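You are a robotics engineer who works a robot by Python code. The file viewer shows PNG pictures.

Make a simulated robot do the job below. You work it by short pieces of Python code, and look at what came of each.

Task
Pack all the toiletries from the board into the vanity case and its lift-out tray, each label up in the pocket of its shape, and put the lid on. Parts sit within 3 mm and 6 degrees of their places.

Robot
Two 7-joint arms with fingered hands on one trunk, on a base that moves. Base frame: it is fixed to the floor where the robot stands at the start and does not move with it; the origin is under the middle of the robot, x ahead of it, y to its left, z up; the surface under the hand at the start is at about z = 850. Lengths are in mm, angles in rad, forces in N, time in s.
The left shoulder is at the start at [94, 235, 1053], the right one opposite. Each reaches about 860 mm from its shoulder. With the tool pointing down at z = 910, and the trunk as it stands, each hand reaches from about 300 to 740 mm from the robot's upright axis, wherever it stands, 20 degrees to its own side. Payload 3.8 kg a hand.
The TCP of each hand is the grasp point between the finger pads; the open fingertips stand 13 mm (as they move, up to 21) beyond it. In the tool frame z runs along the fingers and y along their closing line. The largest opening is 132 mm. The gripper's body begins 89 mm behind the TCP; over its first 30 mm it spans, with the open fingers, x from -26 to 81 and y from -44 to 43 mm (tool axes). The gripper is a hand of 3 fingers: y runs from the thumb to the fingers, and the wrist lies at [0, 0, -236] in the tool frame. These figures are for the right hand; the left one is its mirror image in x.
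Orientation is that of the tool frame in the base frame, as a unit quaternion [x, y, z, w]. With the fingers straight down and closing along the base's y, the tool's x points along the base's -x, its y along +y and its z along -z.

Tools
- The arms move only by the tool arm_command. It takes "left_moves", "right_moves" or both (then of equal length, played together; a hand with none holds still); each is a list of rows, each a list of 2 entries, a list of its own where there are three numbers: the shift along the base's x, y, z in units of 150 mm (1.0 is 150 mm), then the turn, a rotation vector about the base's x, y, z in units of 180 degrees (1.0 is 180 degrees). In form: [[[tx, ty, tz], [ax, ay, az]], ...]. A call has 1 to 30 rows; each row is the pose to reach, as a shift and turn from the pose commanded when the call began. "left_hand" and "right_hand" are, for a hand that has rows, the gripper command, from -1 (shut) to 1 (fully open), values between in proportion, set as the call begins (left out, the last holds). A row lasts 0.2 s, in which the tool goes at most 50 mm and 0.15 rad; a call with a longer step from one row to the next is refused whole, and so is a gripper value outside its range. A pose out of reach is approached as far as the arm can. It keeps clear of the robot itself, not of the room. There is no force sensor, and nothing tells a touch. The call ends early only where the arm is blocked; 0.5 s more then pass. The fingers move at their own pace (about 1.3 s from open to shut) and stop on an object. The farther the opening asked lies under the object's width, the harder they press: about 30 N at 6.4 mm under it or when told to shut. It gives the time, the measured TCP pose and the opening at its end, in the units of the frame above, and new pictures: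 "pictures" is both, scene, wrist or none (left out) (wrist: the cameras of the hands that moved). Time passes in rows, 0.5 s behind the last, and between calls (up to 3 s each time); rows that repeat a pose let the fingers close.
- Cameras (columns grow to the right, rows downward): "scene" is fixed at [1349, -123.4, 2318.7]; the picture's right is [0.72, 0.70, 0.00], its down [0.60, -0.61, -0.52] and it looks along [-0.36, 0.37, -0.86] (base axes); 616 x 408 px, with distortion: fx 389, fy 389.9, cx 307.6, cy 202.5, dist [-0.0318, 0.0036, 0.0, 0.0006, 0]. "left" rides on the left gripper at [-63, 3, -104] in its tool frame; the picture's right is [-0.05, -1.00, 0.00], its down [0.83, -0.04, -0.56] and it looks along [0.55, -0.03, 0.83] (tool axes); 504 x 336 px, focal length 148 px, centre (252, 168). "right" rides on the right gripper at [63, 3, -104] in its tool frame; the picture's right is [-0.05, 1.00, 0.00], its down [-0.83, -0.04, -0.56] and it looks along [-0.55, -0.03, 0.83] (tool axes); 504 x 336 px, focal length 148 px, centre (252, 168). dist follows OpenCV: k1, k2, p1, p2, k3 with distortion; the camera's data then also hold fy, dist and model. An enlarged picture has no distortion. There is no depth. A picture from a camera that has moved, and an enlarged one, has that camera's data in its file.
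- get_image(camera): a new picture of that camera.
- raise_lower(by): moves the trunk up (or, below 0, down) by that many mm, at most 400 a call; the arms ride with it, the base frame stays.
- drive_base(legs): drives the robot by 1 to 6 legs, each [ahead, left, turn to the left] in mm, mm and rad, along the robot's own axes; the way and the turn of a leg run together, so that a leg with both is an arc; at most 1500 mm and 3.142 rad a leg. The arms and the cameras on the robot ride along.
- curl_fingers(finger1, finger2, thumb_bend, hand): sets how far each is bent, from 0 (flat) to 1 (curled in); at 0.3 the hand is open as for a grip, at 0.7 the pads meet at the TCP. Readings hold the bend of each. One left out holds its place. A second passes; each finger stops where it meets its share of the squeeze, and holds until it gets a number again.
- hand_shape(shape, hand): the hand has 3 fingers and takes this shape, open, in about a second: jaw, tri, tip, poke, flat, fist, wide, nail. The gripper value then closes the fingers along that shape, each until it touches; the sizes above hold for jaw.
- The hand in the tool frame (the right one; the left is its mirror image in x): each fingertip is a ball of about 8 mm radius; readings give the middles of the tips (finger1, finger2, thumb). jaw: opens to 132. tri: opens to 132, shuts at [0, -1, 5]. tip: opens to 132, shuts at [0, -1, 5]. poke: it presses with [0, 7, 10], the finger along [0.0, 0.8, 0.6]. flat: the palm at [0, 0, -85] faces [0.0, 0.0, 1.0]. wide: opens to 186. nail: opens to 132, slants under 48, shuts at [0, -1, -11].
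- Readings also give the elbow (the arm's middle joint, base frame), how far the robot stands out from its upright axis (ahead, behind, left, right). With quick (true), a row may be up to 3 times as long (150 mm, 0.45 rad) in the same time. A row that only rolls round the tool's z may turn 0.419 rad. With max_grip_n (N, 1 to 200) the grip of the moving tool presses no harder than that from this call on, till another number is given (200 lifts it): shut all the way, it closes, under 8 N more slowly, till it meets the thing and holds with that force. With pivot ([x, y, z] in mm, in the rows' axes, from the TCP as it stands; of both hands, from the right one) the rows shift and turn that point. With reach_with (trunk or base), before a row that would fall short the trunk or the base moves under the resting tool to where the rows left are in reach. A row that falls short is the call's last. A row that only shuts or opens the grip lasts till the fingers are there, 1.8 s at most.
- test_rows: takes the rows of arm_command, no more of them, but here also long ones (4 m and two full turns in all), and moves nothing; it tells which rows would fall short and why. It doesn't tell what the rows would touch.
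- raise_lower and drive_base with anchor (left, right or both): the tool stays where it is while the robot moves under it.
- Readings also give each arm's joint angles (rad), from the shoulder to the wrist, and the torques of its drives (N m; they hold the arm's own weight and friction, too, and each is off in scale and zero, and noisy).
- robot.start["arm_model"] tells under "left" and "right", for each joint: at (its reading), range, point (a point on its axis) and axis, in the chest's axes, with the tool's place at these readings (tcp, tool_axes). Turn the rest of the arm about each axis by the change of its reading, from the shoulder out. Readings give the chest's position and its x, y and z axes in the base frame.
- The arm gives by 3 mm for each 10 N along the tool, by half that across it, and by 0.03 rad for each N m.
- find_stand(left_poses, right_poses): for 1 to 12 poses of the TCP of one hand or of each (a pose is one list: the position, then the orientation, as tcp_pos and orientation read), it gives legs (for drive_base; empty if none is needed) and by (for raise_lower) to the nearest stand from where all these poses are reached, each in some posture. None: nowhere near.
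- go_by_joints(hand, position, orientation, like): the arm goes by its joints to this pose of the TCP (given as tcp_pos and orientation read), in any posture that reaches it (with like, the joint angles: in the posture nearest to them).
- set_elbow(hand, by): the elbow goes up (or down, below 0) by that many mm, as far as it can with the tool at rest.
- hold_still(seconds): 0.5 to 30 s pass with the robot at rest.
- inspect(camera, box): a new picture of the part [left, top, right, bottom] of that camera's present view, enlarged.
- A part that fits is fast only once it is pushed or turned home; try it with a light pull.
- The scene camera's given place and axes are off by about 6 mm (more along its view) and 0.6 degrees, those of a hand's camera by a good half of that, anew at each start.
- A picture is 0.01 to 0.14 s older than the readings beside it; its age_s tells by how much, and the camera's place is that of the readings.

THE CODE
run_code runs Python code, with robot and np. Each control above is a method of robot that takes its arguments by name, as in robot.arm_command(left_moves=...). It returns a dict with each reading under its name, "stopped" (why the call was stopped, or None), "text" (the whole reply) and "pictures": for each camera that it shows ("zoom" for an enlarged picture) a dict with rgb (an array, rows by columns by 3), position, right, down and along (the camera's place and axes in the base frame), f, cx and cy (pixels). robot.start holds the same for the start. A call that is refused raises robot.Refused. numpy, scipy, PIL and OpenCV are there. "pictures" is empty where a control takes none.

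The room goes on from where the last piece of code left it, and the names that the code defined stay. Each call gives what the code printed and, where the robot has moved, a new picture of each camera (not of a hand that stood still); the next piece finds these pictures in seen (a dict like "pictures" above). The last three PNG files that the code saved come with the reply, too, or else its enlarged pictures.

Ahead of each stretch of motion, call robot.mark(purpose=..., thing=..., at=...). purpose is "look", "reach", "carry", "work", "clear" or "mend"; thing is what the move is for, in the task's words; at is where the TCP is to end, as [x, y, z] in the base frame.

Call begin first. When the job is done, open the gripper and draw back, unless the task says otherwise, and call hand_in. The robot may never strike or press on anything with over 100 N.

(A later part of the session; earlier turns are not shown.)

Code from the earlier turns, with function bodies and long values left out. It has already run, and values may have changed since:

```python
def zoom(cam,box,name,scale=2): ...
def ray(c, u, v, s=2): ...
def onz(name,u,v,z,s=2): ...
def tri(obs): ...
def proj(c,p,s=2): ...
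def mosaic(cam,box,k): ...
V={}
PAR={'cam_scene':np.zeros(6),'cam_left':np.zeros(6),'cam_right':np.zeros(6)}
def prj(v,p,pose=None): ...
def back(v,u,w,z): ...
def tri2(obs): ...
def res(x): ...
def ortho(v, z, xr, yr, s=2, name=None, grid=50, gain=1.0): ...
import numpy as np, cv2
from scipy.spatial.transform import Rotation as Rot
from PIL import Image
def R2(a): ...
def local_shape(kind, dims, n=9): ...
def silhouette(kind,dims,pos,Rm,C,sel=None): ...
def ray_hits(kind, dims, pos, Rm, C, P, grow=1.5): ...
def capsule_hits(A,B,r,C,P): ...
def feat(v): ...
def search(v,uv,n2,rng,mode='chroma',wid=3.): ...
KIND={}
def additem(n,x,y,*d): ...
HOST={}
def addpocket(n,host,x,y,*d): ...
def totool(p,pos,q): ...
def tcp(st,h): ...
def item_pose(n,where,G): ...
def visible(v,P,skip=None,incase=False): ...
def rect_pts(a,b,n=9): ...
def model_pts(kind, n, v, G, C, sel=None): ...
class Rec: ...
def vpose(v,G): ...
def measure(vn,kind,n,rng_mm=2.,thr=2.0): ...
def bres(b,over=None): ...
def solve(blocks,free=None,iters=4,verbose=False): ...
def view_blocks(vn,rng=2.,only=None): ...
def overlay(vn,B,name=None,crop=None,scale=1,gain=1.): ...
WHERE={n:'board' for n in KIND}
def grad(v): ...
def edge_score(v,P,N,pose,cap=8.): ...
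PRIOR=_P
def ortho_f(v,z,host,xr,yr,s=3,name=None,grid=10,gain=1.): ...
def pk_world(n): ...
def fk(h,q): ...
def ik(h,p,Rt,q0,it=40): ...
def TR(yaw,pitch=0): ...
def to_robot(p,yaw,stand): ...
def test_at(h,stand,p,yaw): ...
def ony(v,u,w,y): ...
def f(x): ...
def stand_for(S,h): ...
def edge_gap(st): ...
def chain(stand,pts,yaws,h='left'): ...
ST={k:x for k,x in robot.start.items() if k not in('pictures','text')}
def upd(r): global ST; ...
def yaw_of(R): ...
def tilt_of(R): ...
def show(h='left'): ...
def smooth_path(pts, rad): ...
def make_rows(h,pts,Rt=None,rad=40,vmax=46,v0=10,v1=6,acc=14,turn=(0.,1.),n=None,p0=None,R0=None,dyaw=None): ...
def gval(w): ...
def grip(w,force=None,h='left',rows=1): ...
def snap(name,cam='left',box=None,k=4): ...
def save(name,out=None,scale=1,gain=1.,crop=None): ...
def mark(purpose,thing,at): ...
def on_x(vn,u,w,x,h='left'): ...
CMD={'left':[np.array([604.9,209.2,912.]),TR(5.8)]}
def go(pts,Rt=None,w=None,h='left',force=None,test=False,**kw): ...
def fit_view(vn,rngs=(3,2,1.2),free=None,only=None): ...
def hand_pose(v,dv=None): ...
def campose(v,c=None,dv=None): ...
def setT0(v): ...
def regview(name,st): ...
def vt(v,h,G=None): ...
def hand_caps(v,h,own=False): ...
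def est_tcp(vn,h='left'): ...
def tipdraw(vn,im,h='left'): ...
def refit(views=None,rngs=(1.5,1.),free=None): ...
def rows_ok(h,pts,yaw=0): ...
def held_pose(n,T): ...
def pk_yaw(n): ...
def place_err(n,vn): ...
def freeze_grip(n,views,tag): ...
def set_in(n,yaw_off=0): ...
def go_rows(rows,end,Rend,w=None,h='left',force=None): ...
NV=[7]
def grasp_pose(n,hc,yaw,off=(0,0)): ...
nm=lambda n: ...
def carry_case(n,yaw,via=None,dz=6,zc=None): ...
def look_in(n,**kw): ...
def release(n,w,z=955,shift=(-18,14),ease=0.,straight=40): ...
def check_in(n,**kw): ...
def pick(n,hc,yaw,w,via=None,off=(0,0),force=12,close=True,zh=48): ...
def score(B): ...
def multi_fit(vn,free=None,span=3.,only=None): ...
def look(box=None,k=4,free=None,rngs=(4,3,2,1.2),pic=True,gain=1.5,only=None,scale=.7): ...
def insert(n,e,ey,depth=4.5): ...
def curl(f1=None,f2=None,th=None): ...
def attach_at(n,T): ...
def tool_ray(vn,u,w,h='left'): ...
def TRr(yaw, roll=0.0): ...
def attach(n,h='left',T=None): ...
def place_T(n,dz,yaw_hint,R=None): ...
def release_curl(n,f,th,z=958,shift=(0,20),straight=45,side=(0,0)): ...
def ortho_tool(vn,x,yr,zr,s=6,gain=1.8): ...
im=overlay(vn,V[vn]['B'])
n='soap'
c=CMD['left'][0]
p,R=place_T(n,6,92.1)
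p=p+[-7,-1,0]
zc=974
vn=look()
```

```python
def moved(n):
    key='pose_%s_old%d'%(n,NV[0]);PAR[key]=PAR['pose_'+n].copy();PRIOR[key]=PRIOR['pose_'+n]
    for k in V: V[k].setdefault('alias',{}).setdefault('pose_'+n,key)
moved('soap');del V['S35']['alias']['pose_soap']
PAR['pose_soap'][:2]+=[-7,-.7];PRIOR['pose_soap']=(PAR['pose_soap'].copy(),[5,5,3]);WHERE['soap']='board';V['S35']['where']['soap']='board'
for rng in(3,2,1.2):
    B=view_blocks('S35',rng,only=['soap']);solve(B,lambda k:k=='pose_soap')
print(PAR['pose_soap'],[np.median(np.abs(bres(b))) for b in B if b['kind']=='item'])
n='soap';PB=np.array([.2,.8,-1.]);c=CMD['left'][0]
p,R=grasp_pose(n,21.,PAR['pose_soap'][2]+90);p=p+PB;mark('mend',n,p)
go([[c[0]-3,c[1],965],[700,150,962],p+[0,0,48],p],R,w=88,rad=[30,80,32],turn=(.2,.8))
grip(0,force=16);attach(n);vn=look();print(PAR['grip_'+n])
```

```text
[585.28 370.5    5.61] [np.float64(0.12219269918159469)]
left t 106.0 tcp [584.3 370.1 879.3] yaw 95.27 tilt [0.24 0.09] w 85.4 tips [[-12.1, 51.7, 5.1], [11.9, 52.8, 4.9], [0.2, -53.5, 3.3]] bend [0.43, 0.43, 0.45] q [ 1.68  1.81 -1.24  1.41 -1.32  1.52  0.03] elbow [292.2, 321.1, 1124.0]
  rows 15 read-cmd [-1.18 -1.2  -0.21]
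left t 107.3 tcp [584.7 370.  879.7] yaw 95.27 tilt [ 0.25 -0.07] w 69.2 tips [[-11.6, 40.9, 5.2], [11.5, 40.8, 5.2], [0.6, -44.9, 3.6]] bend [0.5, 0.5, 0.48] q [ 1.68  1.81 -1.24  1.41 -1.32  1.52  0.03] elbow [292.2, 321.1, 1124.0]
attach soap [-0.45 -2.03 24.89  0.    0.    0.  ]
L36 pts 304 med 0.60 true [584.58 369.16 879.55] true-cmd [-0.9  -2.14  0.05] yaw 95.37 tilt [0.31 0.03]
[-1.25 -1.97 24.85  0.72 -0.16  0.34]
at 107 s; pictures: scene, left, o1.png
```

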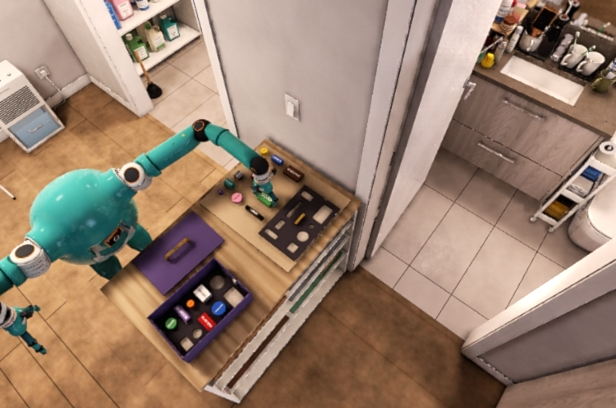

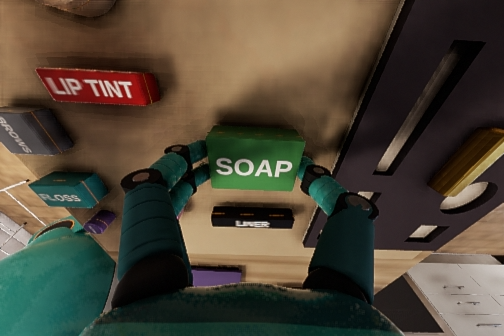

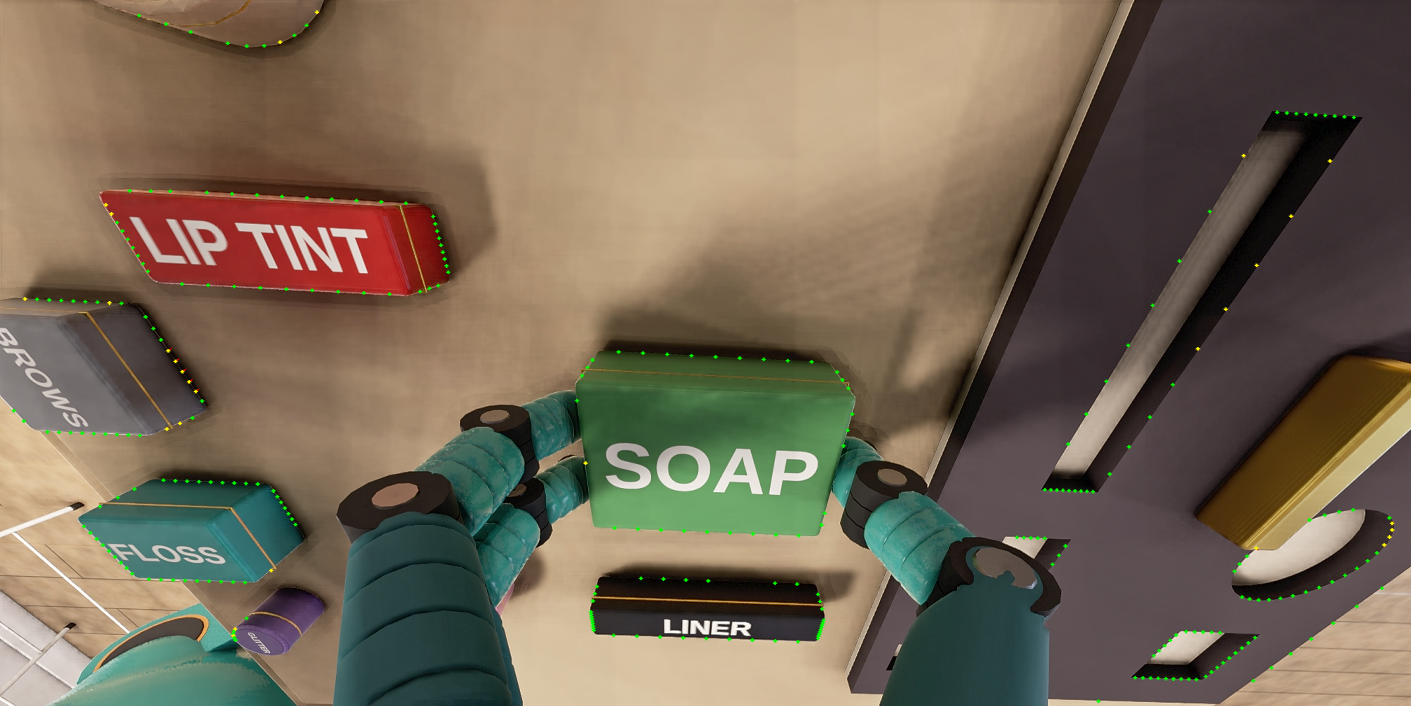

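```python
def finger_spheres(tips):
    S=[]
    for i,t in enumerate(np.array(tips,float)):
        a=abs(t[1]);sg=1 if i<2 else -1
        if i==2: d=np.interp(a,[9,12.6,35.6,48.2,67.5,75.5],[23,26.2,42,49.7,64.2,70]);k=np.interp(a,[9,17,35.6,48,67.5,75.5],[47,52,57,60,60.5,57]);rd,rk=8.4,9.8
        else: d=np.interp(a,[8,17,35,47,74],[27,33,46,52,65]);k=np.interp(a,[8,17,35,47,74],[46,49,53.5,56.5,57]);rd,rk=7.8,8.8
        J=[(t+[0,0,2],8.5),(np.array([t[0],sg*d,-13.5]),rd),(np.array([t[0],sg*k,-43.]),rk),(np.array([t[0],sg*34,-89.]),12)]
        for (p0,r0),(p1,r1) in zip(J[:-1],J[1:]):
            for f in np.linspace(0,1,14): S.append([*(p0+(p1-p0)*f),r0+(r1-r0)*f])
    return np.array(S)
def wall_clear(T,tips):
    S=finger_spheres(tips);h=PAR['pose_case'];d=PAR['dim_case'];Q=(S[:,:3]@T[1].T+T[0]-[h[0],h[1],0])@R2(h[2]);out={}
    for nm_,g in(('far',d[0]/2-4-Q[:,0]),('near',d[0]/2-4+Q[:,0]),('left',d[1]/2-4-Q[:,1]),('right',d[1]/2-4+Q[:,1])):
        up=np.maximum(Q[:,2]-d[2],0);dist=np.where(up>0,np.hypot(np.maximum(g,0),up),g)-S[:,3];out[nm_]=round(float(dist.min()),1)
    for m,w in WHERE.items():
        if w=='pocket':
            pos,Rm=item_pose(m,w,lambda k:PAR[k]);q=(S[:,:3]@T[1].T+T[0]-pos)@Rm;dm=PAR['dim_'+m]
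            hz=np.maximum(q[:,2]-dm[-1],0);hx=np.hypot(np.maximum(np.abs(q[:,0])-dm[0]/2,0),np.maximum(np.abs(q[:,1])-dm[1]/2,0)) if KIND[m]=='box' else np.maximum(np.hypot(q[:,0],q[:,1])-dm[0]/2,0)
            c=float((np.hypot(hx,hz)-S[:,3]).min())
            if c<8: out[m]=round(c,1)
    return out
def tilt_T(n,dz,yaw,tilt,x0=1.5):
    # tilt>0: near (-x) edge low, palm leans toward the robot; the low edge is x0 inside the pocket's wall
    p,R=place_T(n,0,yaw,R=TR(yaw));h=PAR['pose_'+HOST[n]];ex,ey_=R2(h[2])[:,0],R2(h[2])[:,1];sg=np.sign(tilt);L=PAR['dim_'+n][0]
    k=pk_world(n);piv=k-sg*ex*L/2;D=Rot.from_rotvec(-ey_*np.radians(tilt)).as_matrix()
    new=k-sg*ex*(PAR['pk_'+n][2]/2-x0)+[0,0,dz]
    return new+D@(p-piv),D@R
def tilt_err(n,vn,tilt,x0=1.5):
    T=est_tcp(vn);pos,Rm=held_pose(n,T);h=PAR['pose_'+HOST[n]];ex=R2(h[2])[:,0];sg=np.sign(tilt);L=PAR['dim_'+n][0]
    ax=ex-Rm[:,2]*(ex@Rm[:,2]);ax/=np.linalg.norm(ax);piv=pos-sg*ax*L/2
    e=piv-(pk_world(n)-sg*ex*(PAR['pk_'+n][2]/2-x0));a=np.degrees(np.arctan2(Rm[1,0],Rm[0,0]));ey=(a-pk_yaw(n)+45)%90-45 if KIND[n]=='box' else 0.
    print('  %s low edge - aim'%n,e,'yaw %.2f'%ey,'tilt',np.degrees(Rm[:2,2]),'grip',PAR['grip_'+n],wall_clear(T,ST['left_fingertips']));return e,ey
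n='soap';tips=np.array(ST['left_fingertips']);op=tips+[[0,7,0],[0,7,0],[0,-4,0]]
for t in(10,12,13,14):
    T=tilt_T(n,-4.5,92.1,t);print(t,T[0],wall_clear(T,tips),wall_clear(T,op),[wall_clear((T[0]+[0,0,z],T[1]),op)['far'] for z in(10,25,40)])
mark('carry',n,tilt_T(n,-4.5,92.1,13)[0])
c=CMD['left'][0];go([c+[0,0,22]],None,v0=6,v1=12)
freeze_grip(n,[vn],'q');vn=look(pic=True);print(PAR['grip_'+n])
```

```text
10 [811.11 -11.48 887.8 ] {'far': 2.5, 'near': 69.8, 'left': 23.6, 'right': 244.0} {'far': 1.2, 'near': 68.3, 'left': 23.6, 'right': 244.0} [2.4, 2.4, 3.3]
12 [810.03 -11.52 888.82] {'far': 5.6, 'near': 67.6, 'left': 23.6, 'right': 244.0} {'far': 3.7, 'near': 66.1, 'left': 23.5, 'right': 244.0} [3.7, 3.7, 5.6]
13 [809.48 -11.54 889.32] {'far': 7.1, 'near': 66.5, 'left': 23.5, 'right': 244.0} {'far': 4.3, 'near': 65.0, 'left': 23.5, 'right': 243.9} [4.3, 4.3, 6.9]
14 [808.91 -11.56 889.8 ] {'far': 8.5, 'near': 65.5, 'left': 23.5, 'right': 243.9} {'far': 5.0, 'near': 63.9, 'left': 23.4, 'right': 243.9} [5.0, 5.0, 8.2]
left t 108.1 tcp [585.5 369.1 902.5] yaw 95.51 tilt [0.24 0.09] w 68.0 tips [[-11.6, 40.9, 5.2], [11.5, 40.8, 5.2], [-0.2, -43.8, 4.3]] bend [0.5, 0.5, 0.49] q [ 1.71  1.81 -1.21  1.39 -1.33  1.58  0.02] elbow [290.7, 320.0, 1128.6]
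  rows 2 read-cmd [ 0.02 -2.2   0.99]
L37 pts 341 med 0.68 true [585.02 369.79 901.13] true-cmd [-0.46 -1.51 -0.37] yaw 95.37 tilt [0.27 0.02]
[-1.3  -1.36 24.34  0.33 -0.31  0.31]
at 108 s; pictures: scene, left, o1.png
```

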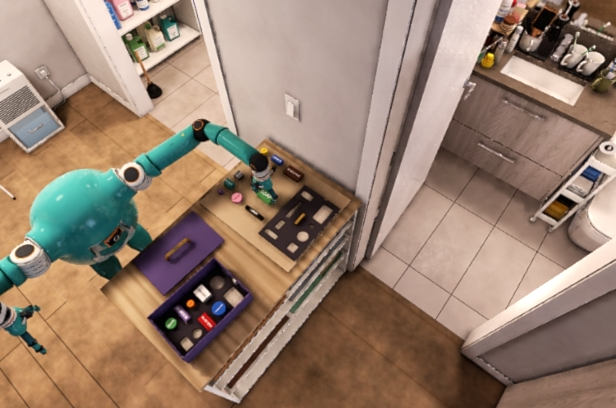

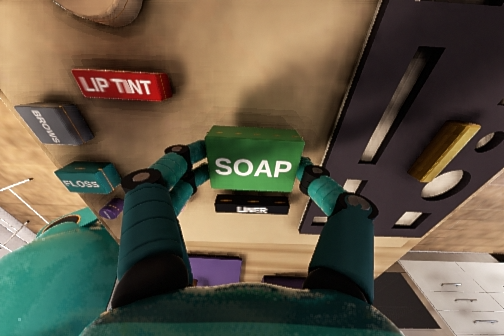

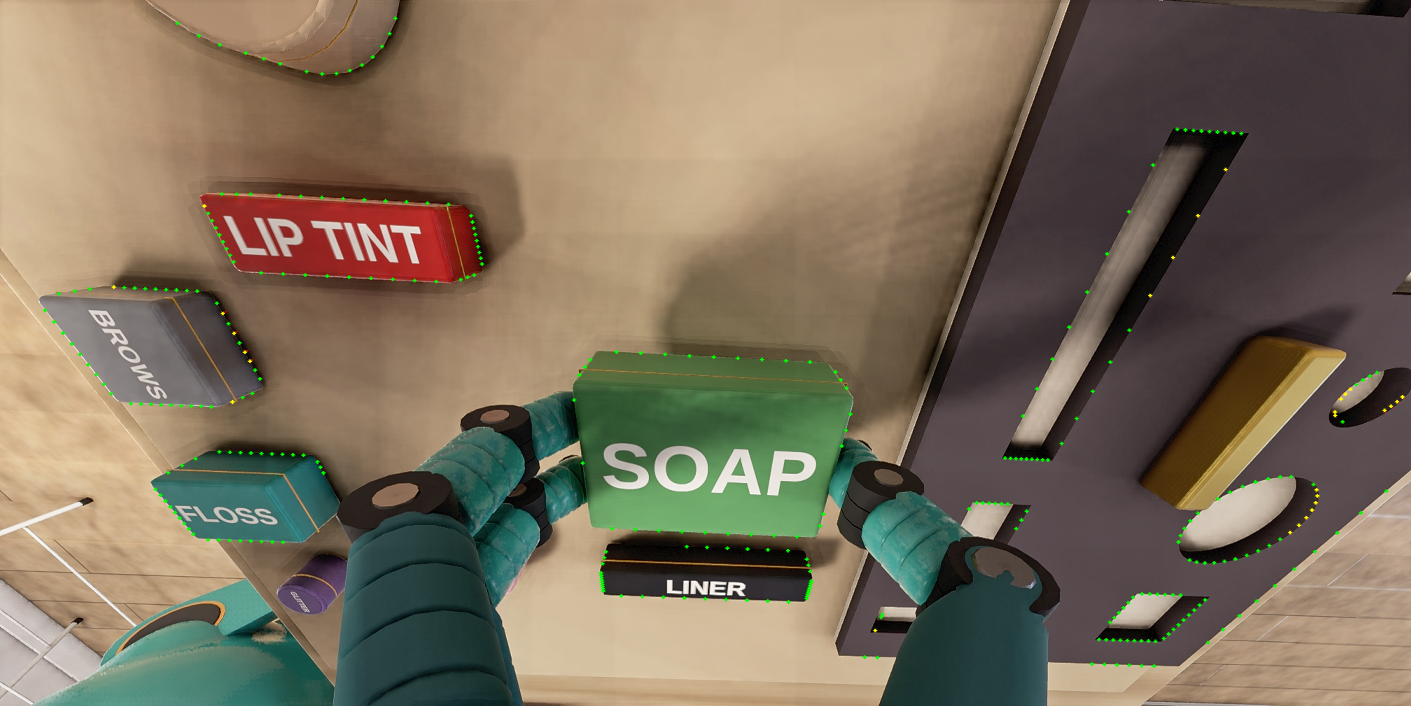

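```python
c=CMD['left'][0];p,R=tilt_T(n,6,92.1,12);p=p+[0,-.6,0];zc=976
freeze_grip(n,[vn],'r');PRIOR['grip_'+n]=(PAR['grip_'+n].copy(),[1.5,1.5,1,2,2,2])
go([[c[0]+4,c[1]-8,950],[720,130,zc],[p[0]-3,p[1],zc],p],R,rad=[35,80,38],turn=(.1,.7),v0=12,vmax=42);vn=look();e,ey=tilt_err(n,vn,12)
```

```text
left t 111.7 tcp [811.5 -12.2 899.3] yaw 91.77 tilt [  0.18 -11.85] w 68.1 tips [[-11.6, 40.9, 5.2], [11.5, 40.8, 5.2], [-0.2, -43.8, 4.3]] bend [0.5, 0.5, 0.49] q [ 2.07  0.92 -1.28  1.24 -1.6   1.5   0.72] elbow [515.6, 150.4, 1101.2]
  rows 16 read-cmd [ 0.77 -0.06  0.35]
L38 pts 111 med 0.28 true [809.   -11.06 899.99] true-cmd [-1.73  1.08  1.04] yaw 91.78 tilt [  0.21 -11.95]
  soap low edge - aim [-1.74  0.52  6.97] yaw 0.03 tilt [-12.2   -0.59] grip [-1.4  -1.36 24.21  0.37 -0.36  0.31] {'far': 9.4, 'near': 66.8, 'left': 23.6, 'right': 245.4}
at 112 s; pictures: scene, left, o1.png
```

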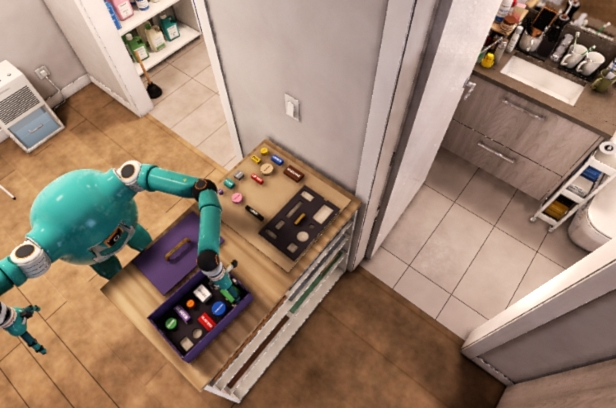

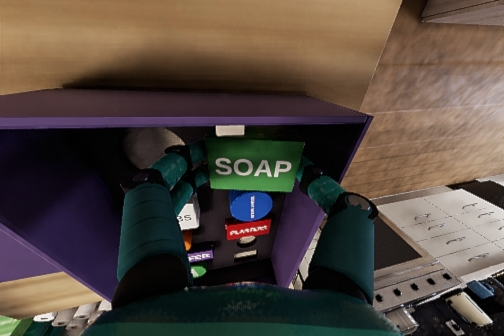

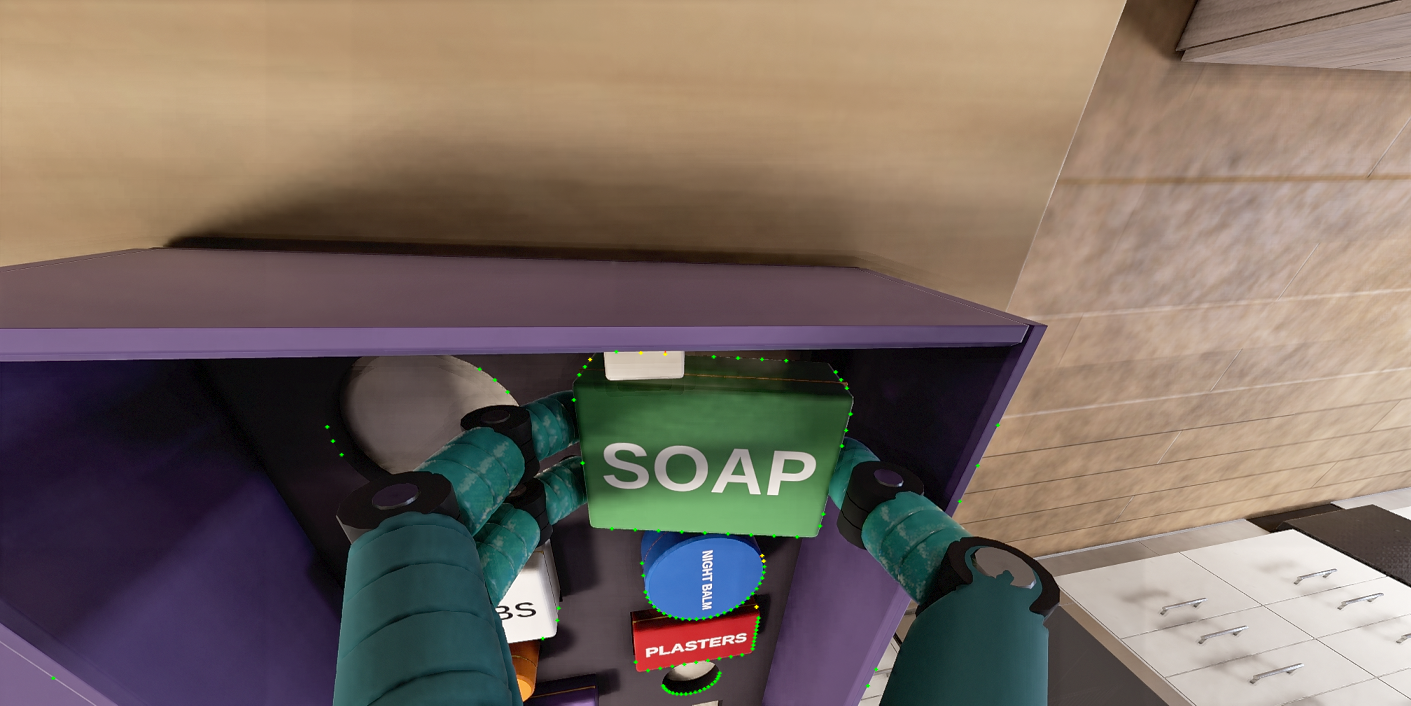

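```python
B,sd=fit_view(vn,(1.2,));print(sd['dv_'+vn],sd['grip_soap'])
V['L35']['where']['soap']=None;B5,sd5=fit_view('L35',(2,1.2),free=lambda k:k=='dv_L35');print(sd5['dv_L35'])
# the rim's inner edge and the rib, located in both views on the rim plane
h=PAR['pose_case']
def loc(p): return (p-[h[0],h[1],0])@R2(h[2])
def edge_at(vn,u,w0,w1,mode):
    uv=np.array([[u,(w0+w1)/2.]]);o,s=search(V[vn],uv,np.array([[0,1.]]),(w1-w0)/2,mode,wid=8);return o[0]
for v_,pts in(('L35',[(500,455,475),(900,475,495),(1400,505,525)]),(vn,[(400,498,518),(800,492,512),(1300,484,504)])):
    print(v_,[loc(back(V[v_],*edge_at(v_,u,a,b,'any'),926.3))[:2] for u,a,b in pts])
e,ey=tilt_err(n,vn,12)
```

```text
[0.21 0.27 0.13 1.2  1.81 1.32] [0.24 0.22 0.26 1.01 0.73 0.44]
[0.13 0.18 0.06 0.94 0.96 1.11]
L35 [array([-41.94, 154.48]), array([  4.64, 154.51]), array([ 65.38, 154.49])]
L38 [array([-35.06, 154.49]), array([  5.24, 154.47]), array([ 72.85, 154.37])]
  soap low edge - aim [-1.73  0.51  6.96] yaw 0.04 tilt [-12.21  -0.6 ] grip [-1.4  -1.37 24.21  0.37 -0.36  0.31] {'far': 9.4, 'near': 66.8, 'left': 23.6, 'right': 245.4}
at 112 s; pictures: none, as the robot has not moved
```

```python
insert(n,e,ey,depth=4.8)
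def look_in2(n,tilt):
    NV[0]+=1;vn='L%d'%NV[0];v=snap(vn,box=[0,20,504,250],k=4);v['inserted']=True
    p,R=v['T0'];v['T0']=((p+CMD['left'][0])/2,R);PRIOR['dv_'+vn]=(np.zeros(6),[1.5,1.5,1.2,3,3,3])
    freeze_grip(n,[k for k in V if k!=vn and V[k]['where'].get(n)=='left' and 'grip_'+n not in V[k].get('alias',{})],'h%d'%NV[0])
    PRIOR['grip_'+n]=(PAR['grip_'+n].copy(),[.7,.7,.5,1.5,1.5,1 if KIND[n]=='box' else .01])
    B,sd=fit_view(vn,(3,2,1.2));overlay(vn,B,'o1',scale=.7,gain=1.6);V[vn]['B']=B;print('true-cmd',est_tcp(vn)[0]-CMD['left'][0])
    return tilt_err(n,vn,tilt)
e,ey=look_in2(n,12)
```

```text
left t 112.8 tcp [814.2 -13.3 887.5] yaw 91.77 tilt [  0.18 -11.85] w 68.1 tips [[-11.6, 40.9, 5.2], [11.5, 40.8, 5.2], [-0.2, -43.8, 4.3]] bend [0.5, 0.5, 0.49] q [ 2.05  0.91 -1.29  1.23 -1.61  1.49  0.72] elbow [516.1, 150.4, 1091.9]
  rows 4 read-cmd [ 1.74 -0.64  0.31]
true-cmd [-1.21  1.01  0.7 ]
  soap low edge - aim [ 0.67 -0.3  -5.33] yaw 0.09 tilt [-12.23  -0.71] grip [-1.19 -1.48 24.4   0.57 -0.41  0.3 ] {'far': 4.5, 'near': 68.9, 'left': 23.5, 'right': 244.0}
at 113 s; pictures: scene, left, o1.png
```

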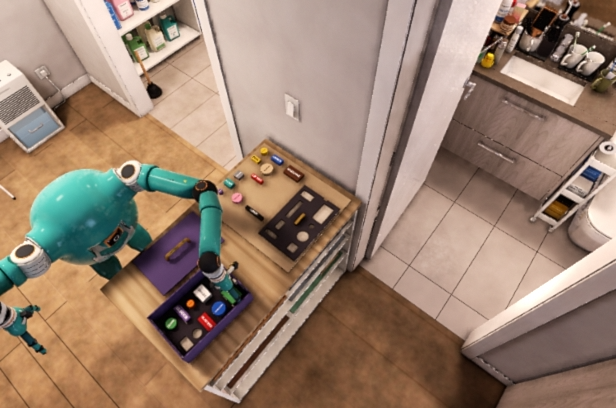

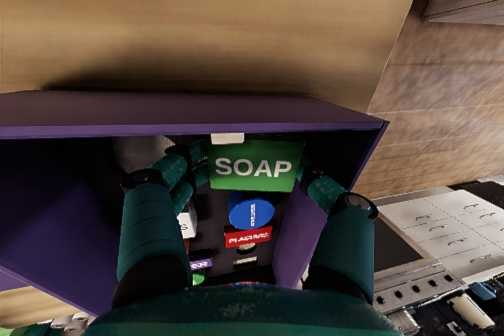

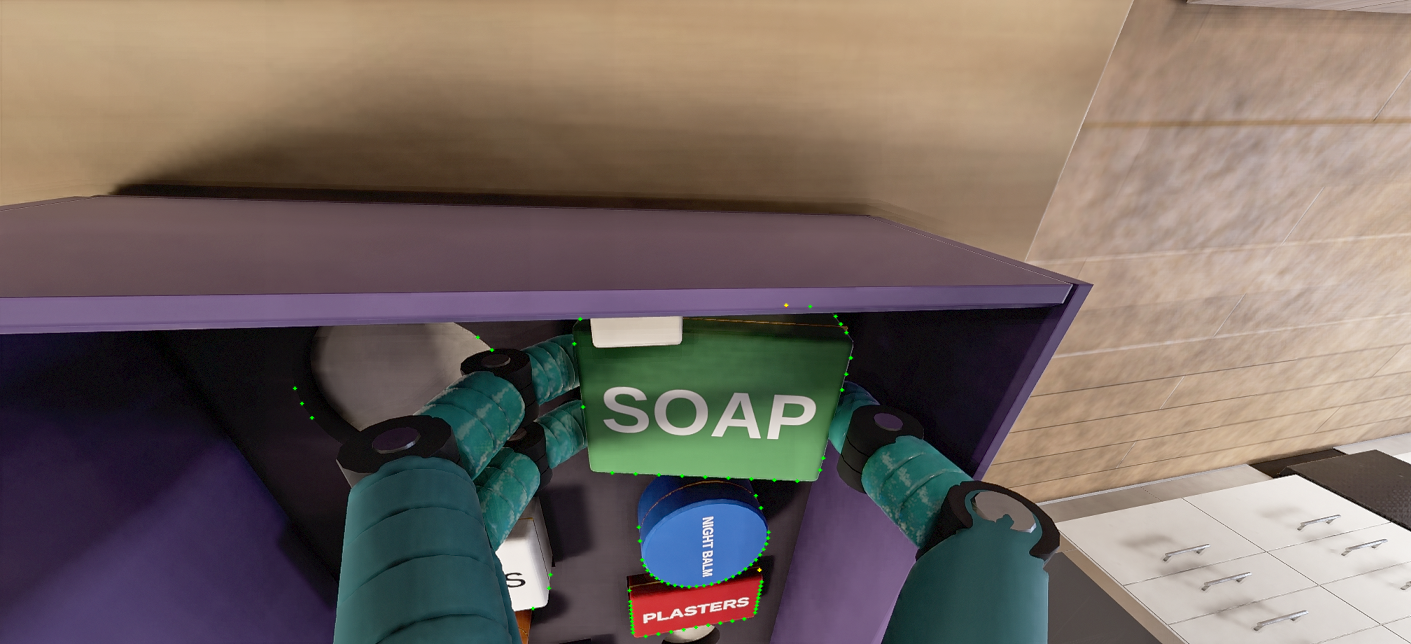

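```python
def release_tilt(n,w,dx0=0.,dx=-4,z=962,shift=(-15,18),untilt=.4):
    c,R=CMD['left'];up=np.array([c[0]+shift[0],c[1]+shift[1],z]);mark('clear',nm(n),up)
    R1=Rot.from_rotvec(untilt*Rot.from_matrix(TR(yaw_of(R))@R.T).as_rotvec()).as_matrix()@R
    c1=c+[dx0,0,0]
    rr=make_rows('left',[c1+[np.sign(dx)*.5,0,18],c1+[dx,0,55],up],R1,p0=c1,R0=R,rad=12,v0=6,v1=14,turn=(.55,1))
    rows=[[[dx0/150,0,0],[0,0,0]]]*3+[[[r[0][0]+dx0/150,r[0][1],r[0][2]],r[1]] for r in rr]
    go_rows(rows,up,R1,w=w);set_in(n)
release_tilt('soap',78,dx0=-.8);vn=check_in('soap')
V['S40']=mosaic('scene',[160,255,262,323],6);regview('S40',ST);save('S40',scale=1.6,gain=1.3)
```

```text
left t 115.4 tcp [798.8   6.6 961.3] yaw 91.85 tilt [-0.05 -6.98] w 79.0 tips [[-11.8, 48.1, 3.9], [11.2, 47.6, 5.2], [0.3, -48.4, 3.7]] bend [0.46, 0.46, 0.46] q [ 2.16  0.92 -1.25  1.11 -1.52  1.69  0.62] elbow [513.6, 141.9, 1131.1]
  rows 7 read-cmd [ 1.34  1.26 -0.7 ]
L40 pts 249 med 0.34 true [796.48   6.02 960.71] true-cmd [-0.99  0.67 -1.29] yaw 91.81 tilt [ 0.12 -7.2 ]
   soap in pocket offset [-1.15 -0.14] yaw -0.14529445523778178 resid [0.39]
at 115 s; pictures: scene, left, o1.png, S40.png
```

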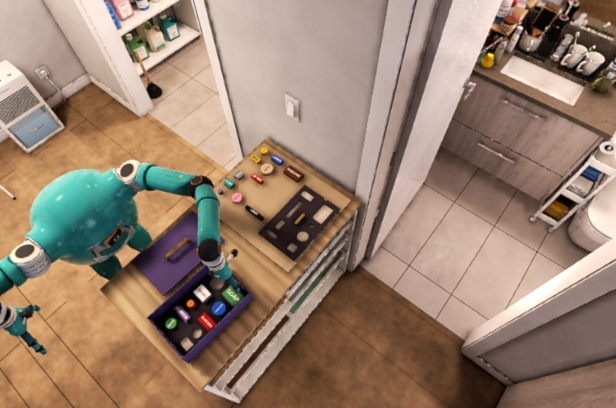

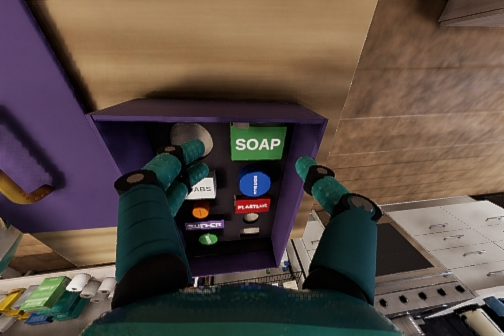

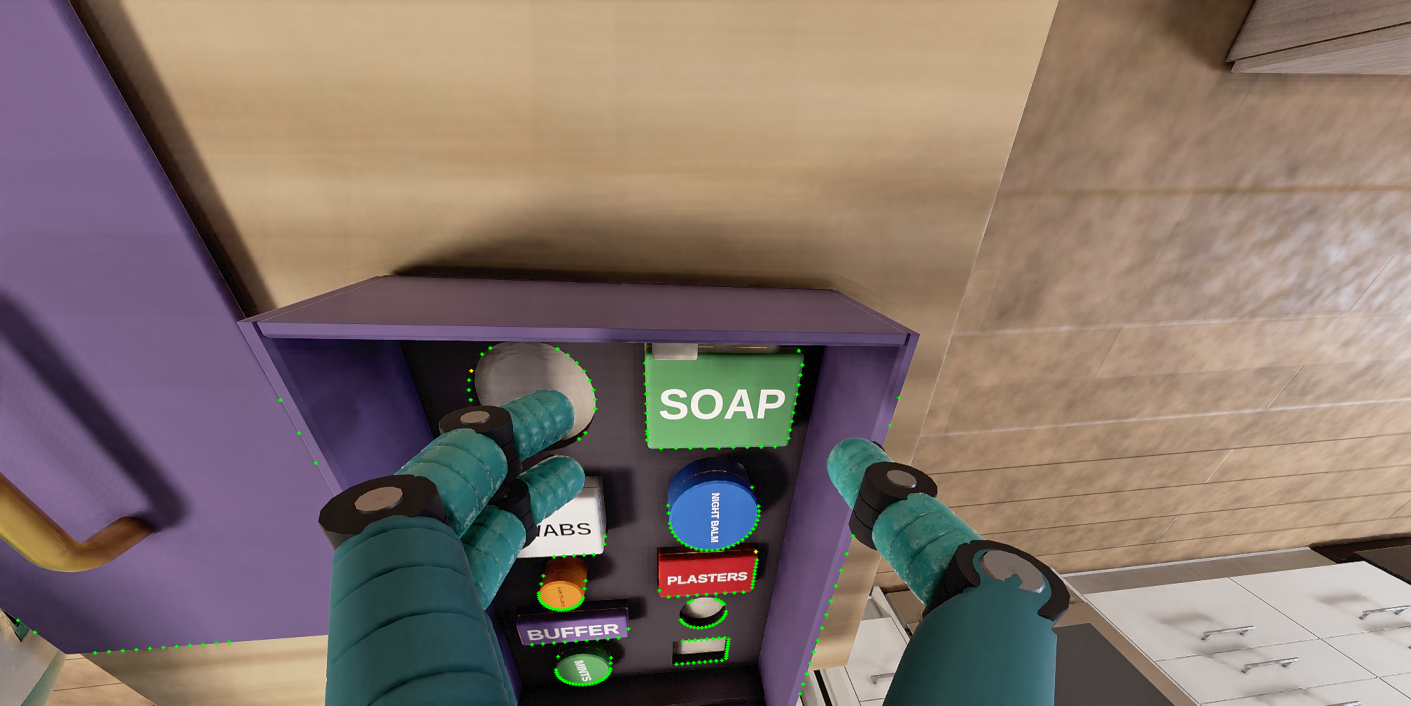

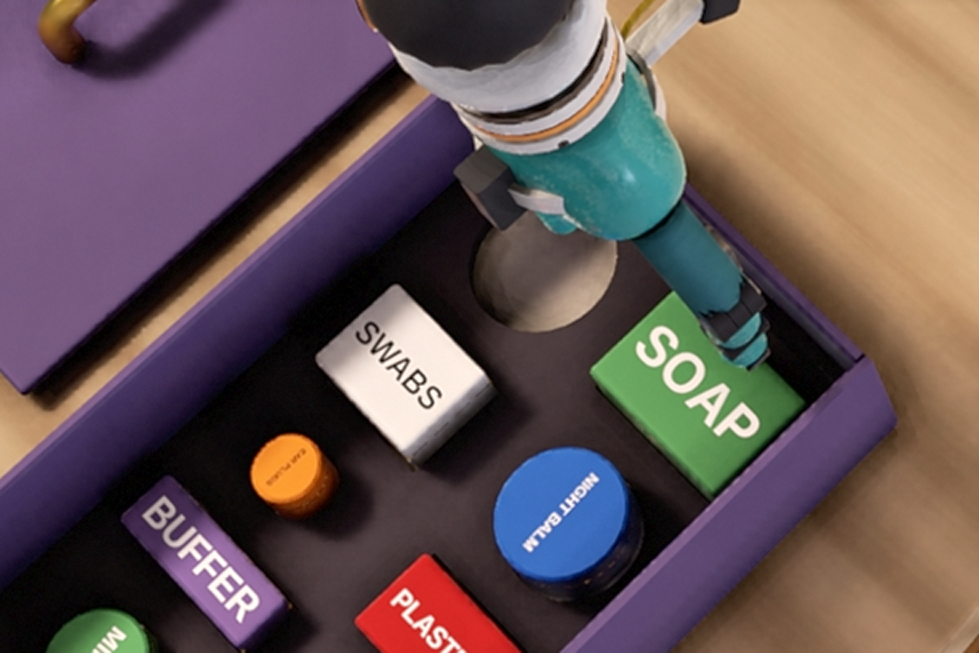

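```python
PB=np.array([.2,1.5,-.2]);n='powder'
pick(n,17.5,92,68,via=[[690,150,964]],force=14)
tips=np.array(ST['left_fingertips']);op=tips+[[0,4,0],[0,4,0],[0,-5,0]]
for t in(-6,-7,-8,-9,-10):
    T=tilt_T(n,-3.5,92.1,t,x0=1.2);print(t,T[0],wall_clear(T,tips),wall_clear(T,op),[wall_clear((T[0]+[0,0,z],T[1]),op)['near'] for z in(10,25,40)])
```

```text
left t 119.2 tcp [470.8 476.2 877.6] yaw 92.11 tilt [ 0.09 -0.24] w 66.9 tips [[-11.8, 41.3, 4.9], [11.7, 41.6, 4.9], [0.5, -42.5, 4.5]] bend [0.5, 0.5, 0.5] q [ 1.66  2.06 -1.45  1.31 -1.17  1.41 -0.42] elbow [219.2, 318.7, 1146.9]
  rows 17 read-cmd [ 1.7  -1.51  0.79]
left t 120.6 tcp [471.  476.3 877.8] yaw 92.11 tilt [ 0.17 -0.16] w 50.9 tips [[-12.2, 33.4, 4.4], [12.0, 32.7, 5.5], [0.1, -33.7, 4.2]] bend [0.54, 0.55, 0.55] q [ 1.66  2.06 -1.45  1.31 -1.18  1.42 -0.42] elbow [219.2, 318.7, 1146.9]
attach powder [ 0.02  1.54 22.99  0.    0.    0.  ]
L41 pts 301 med 0.58 true [469.98 476.34 877.3 ] true-cmd [ 0.88 -1.37  0.49] yaw 92.19 tilt [ 0.2  -0.16]
  grip [-0.15  1.21 22.59 -0.76 -0.21 -0.  ]
-6 [728.19 -19.06 883.67] {'far': 72.7, 'near': 1.0, 'left': 28.4, 'right': 239.4, 'soap': 6.0} {'far': 71.5, 'near': -0.2, 'left': 28.4, 'right': 239.4, 'soap': 2.3} [1.4, 3.8, 8.2]
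-7 [728.63 -19.04 884.1 ] {'far': 71.7, 'near': 2.4, 'left': 28.5, 'right': 239.5, 'soap': 5.4} {'far': 70.4, 'near': 1.2, 'left': 28.5, 'right': 239.5, 'soap': 1.8} [2.6, 4.7, 9.1]
-8 [729.09 -19.02 884.53] {'far': 70.6, 'near': 3.8, 'left': 28.5, 'right': 239.6, 'soap': 4.9} {'far': 69.3, 'near': 2.6, 'left': 28.5, 'right': 239.6, 'soap': 1.2} [3.8, 5.7, 9.9]
-9 [729.55 -19.01 884.94] {'far': 69.5, 'near': 5.2, 'left': 28.6, 'right': 239.7, 'soap': 4.3} {'far': 68.3, 'near': 3.9, 'left': 28.6, 'right': 239.7, 'soap': 0.7} [5.0, 6.8, 10.8]
-10 [730.01 -18.99 885.35] {'far': 68.5, 'near': 6.6, 'left': 28.6, 'right': 239.7, 'soap': 3.8} {'far': 67.2, 'near': 5.2, 'left': 28.6, 'right': 239.8, 'soap': 0.1} [6.1, 7.9, 11.7]
at 121 s; pictures: scene, left, o1.png
```

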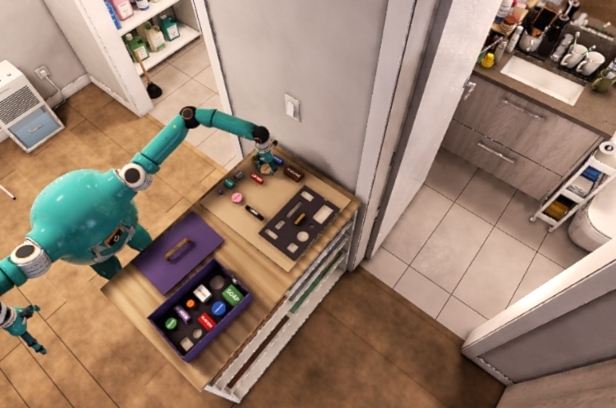

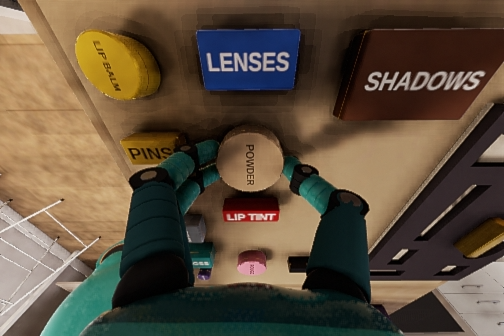

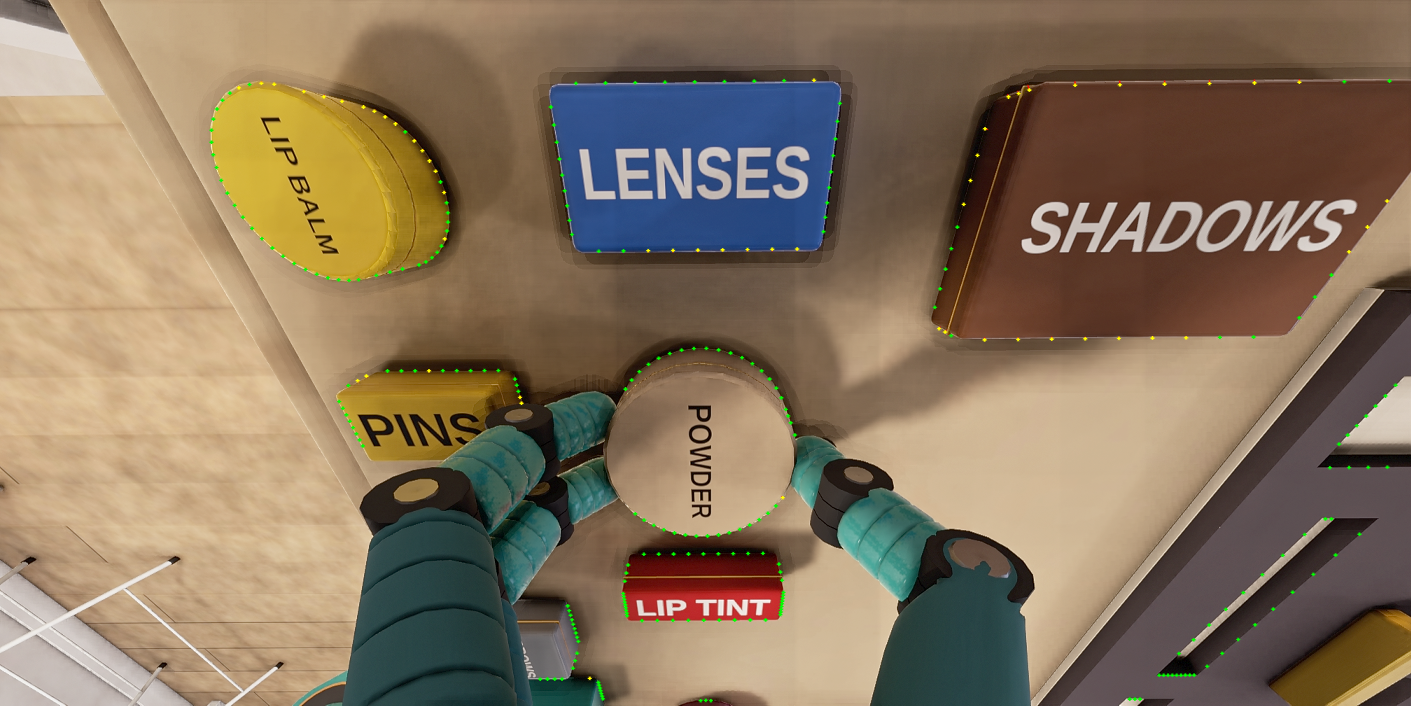

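```python
def carry_tilt(n,yaw,tilt,via,bias=(0,0,0),x0=1.2,dxa=0.,zc=None,**kw):
    p,R=tilt_T(n,6,yaw,tilt,x0);p=p+bias
    freeze_grip(n,[k for k in V if V[k]['where'].get(n)=='left' and 'grip_'+n not in V[k].get('alias',{})],'p');PRIOR['grip_'+n]=(PAR['grip_'+n].copy(),[1.5,1.5,.8,2,2,2 if KIND[n]=='box' else .01])
    mark('carry',nm(n),p-[0,0,10]);go(via+[[p[0]+dxa,p[1],zc],p],R,rad=[40]+[80]*(len(via)-1)+[38],turn=(.1,.75),**kw)
c=CMD['left'][0]
carry_tilt(n,92.1,-8.5,[[c[0],c[1],940],[690,140,970]],bias=np.array([1.5,-.8,0]),dxa=4,zc=970);vn=look();e,ey=tilt_err(n,vn,-8.5,1.2)
```

```text
left t 124.6 tcp [729.3 -20.8 894.1] yaw 92.13 tilt [-0.57  8.67] w 50.4 tips [[-12.2, 33.4, 4.4], [12.5, 32.3, 5.1], [0.1, -33.7, 4.2]] bend [0.54, 0.55, 0.55] q [ 2.13  0.91 -1.41  1.22 -1.29  1.7   0.73] elbow [513.1, 143.2, 1115.0]
  rows 18 read-cmd [-1.52 -0.98 -0.13]
L42 pts 158 med 0.34 true [728.78 -19.84 894.29] true-cmd [-2.03 -0.02  0.06] yaw 92.15 tilt [-0.45  8.58]
  powder low edge - aim [-0.13 -0.79  6.17] yaw 0.00 tilt [8.47 1.63] grip [-0.32  0.79 22.4  -1.18 -0.03 -0.  ] {'far': 70.6, 'near': 5.5, 'left': 29.4, 'right': 238.6}
at 125 s; pictures: scene, left, o1.png
```

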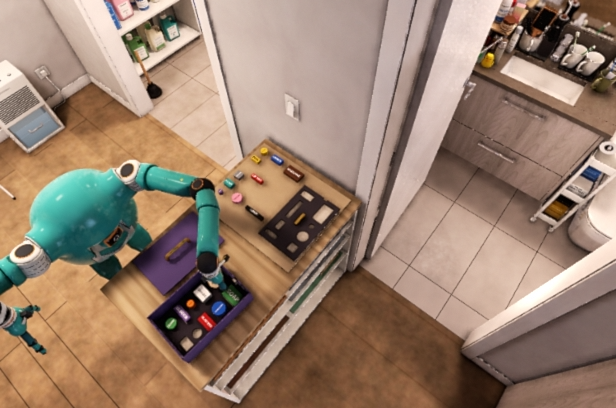

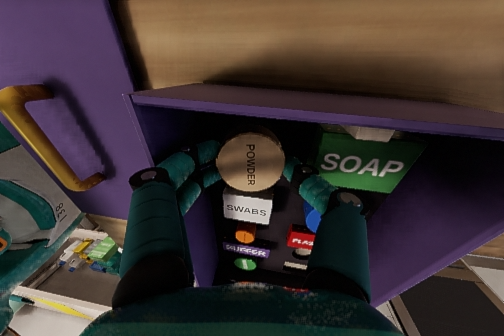

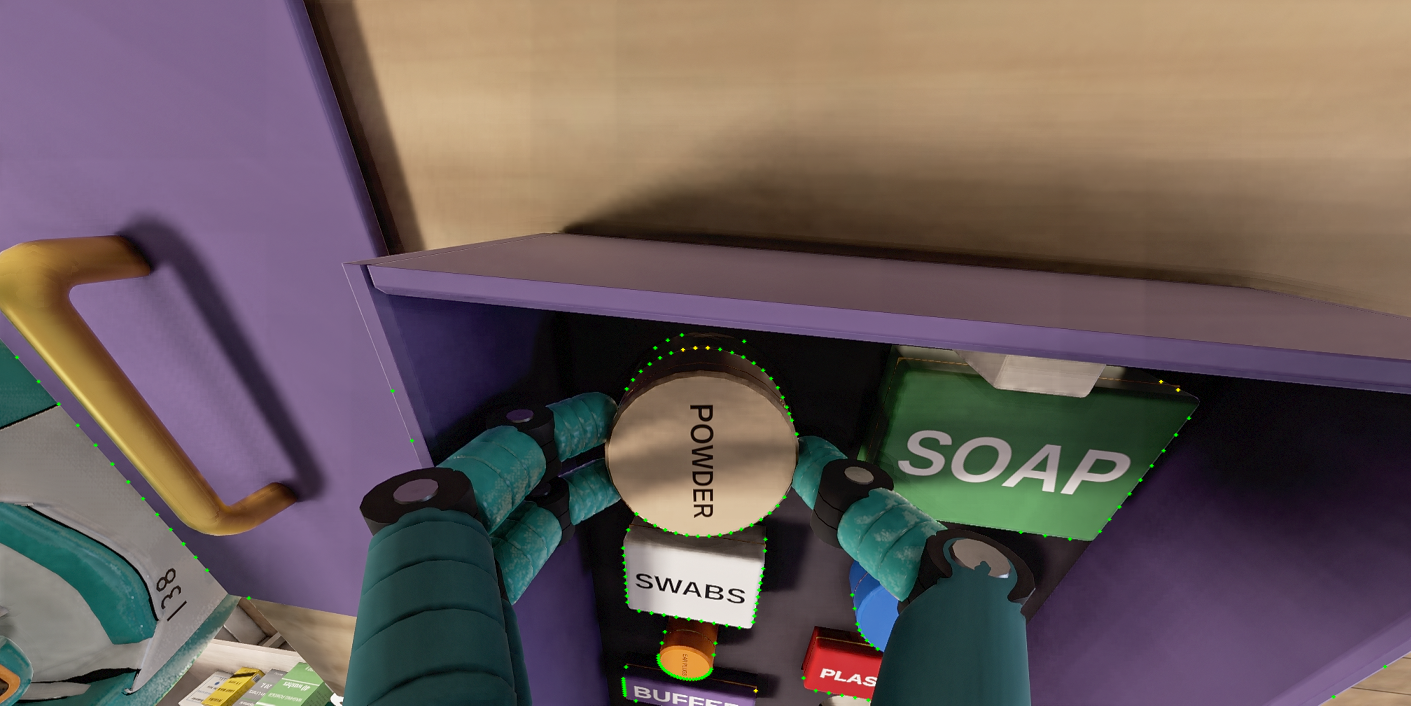

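```python
def look_in2(n,tilt,x0=1.2):
    NV[0]+=1;vn='L%d'%NV[0];v=snap(vn,box=[0,20,504,250],k=4);v['inserted']=True
    p,R=v['T0'];v['T0']=((p+CMD['left'][0])/2,R);PRIOR['dv_'+vn]=(np.zeros(6),[1.5,1.5,1.2,3,3,3])
    freeze_grip(n,[k for k in V if k!=vn and V[k]['where'].get(n)=='left' and 'grip_'+n not in V[k].get('alias',{})],'h%d'%NV[0])
    PRIOR['grip_'+n]=(PAR['grip_'+n].copy(),[.7,.7,.5,1.5,1.5,1 if KIND[n]=='box' else .01])
    B,sd=fit_view(vn,(3,2,1.2));overlay(vn,B,'o1',scale=.6,gain=1.6);V[vn]['B']=B;print('true-cmd',est_tcp(vn)[0]-CMD['left'][0])
    return tilt_err(n,vn,tilt,x0)
insert(n,e,ey,depth=4.5);e,ey=look_in2(n,-8.5)
```

```text
left t 125.8 tcp [730.2 -20.5 883.8] yaw 91.97 tilt [-0.55  8.51] w 50.4 tips [[-12.2, 33.4, 4.4], [11.5, 33.1, 3.9], [0.1, -33.7, 4.2]] bend [0.54, 0.55, 0.55] q [ 2.11  0.91 -1.42  1.22 -1.3   1.69  0.72] elbow [516.0, 147.0, 1107.8]
  rows 4 read-cmd [-0.74 -1.47  0.24]
true-cmd [-1.18  0.08  1.15]
  powder low edge - aim [ 0.77  0.24 -3.21] yaw 0.00 tilt [8.04 1.56] grip [-0.47  0.91 22.43 -1.06 -0.43 -0.  ] {'far': 69.6, 'near': 5.0, 'left': 28.3, 'right': 240.4, 'soap': 4.2}
at 126 s; pictures: scene, left, o1.png
```

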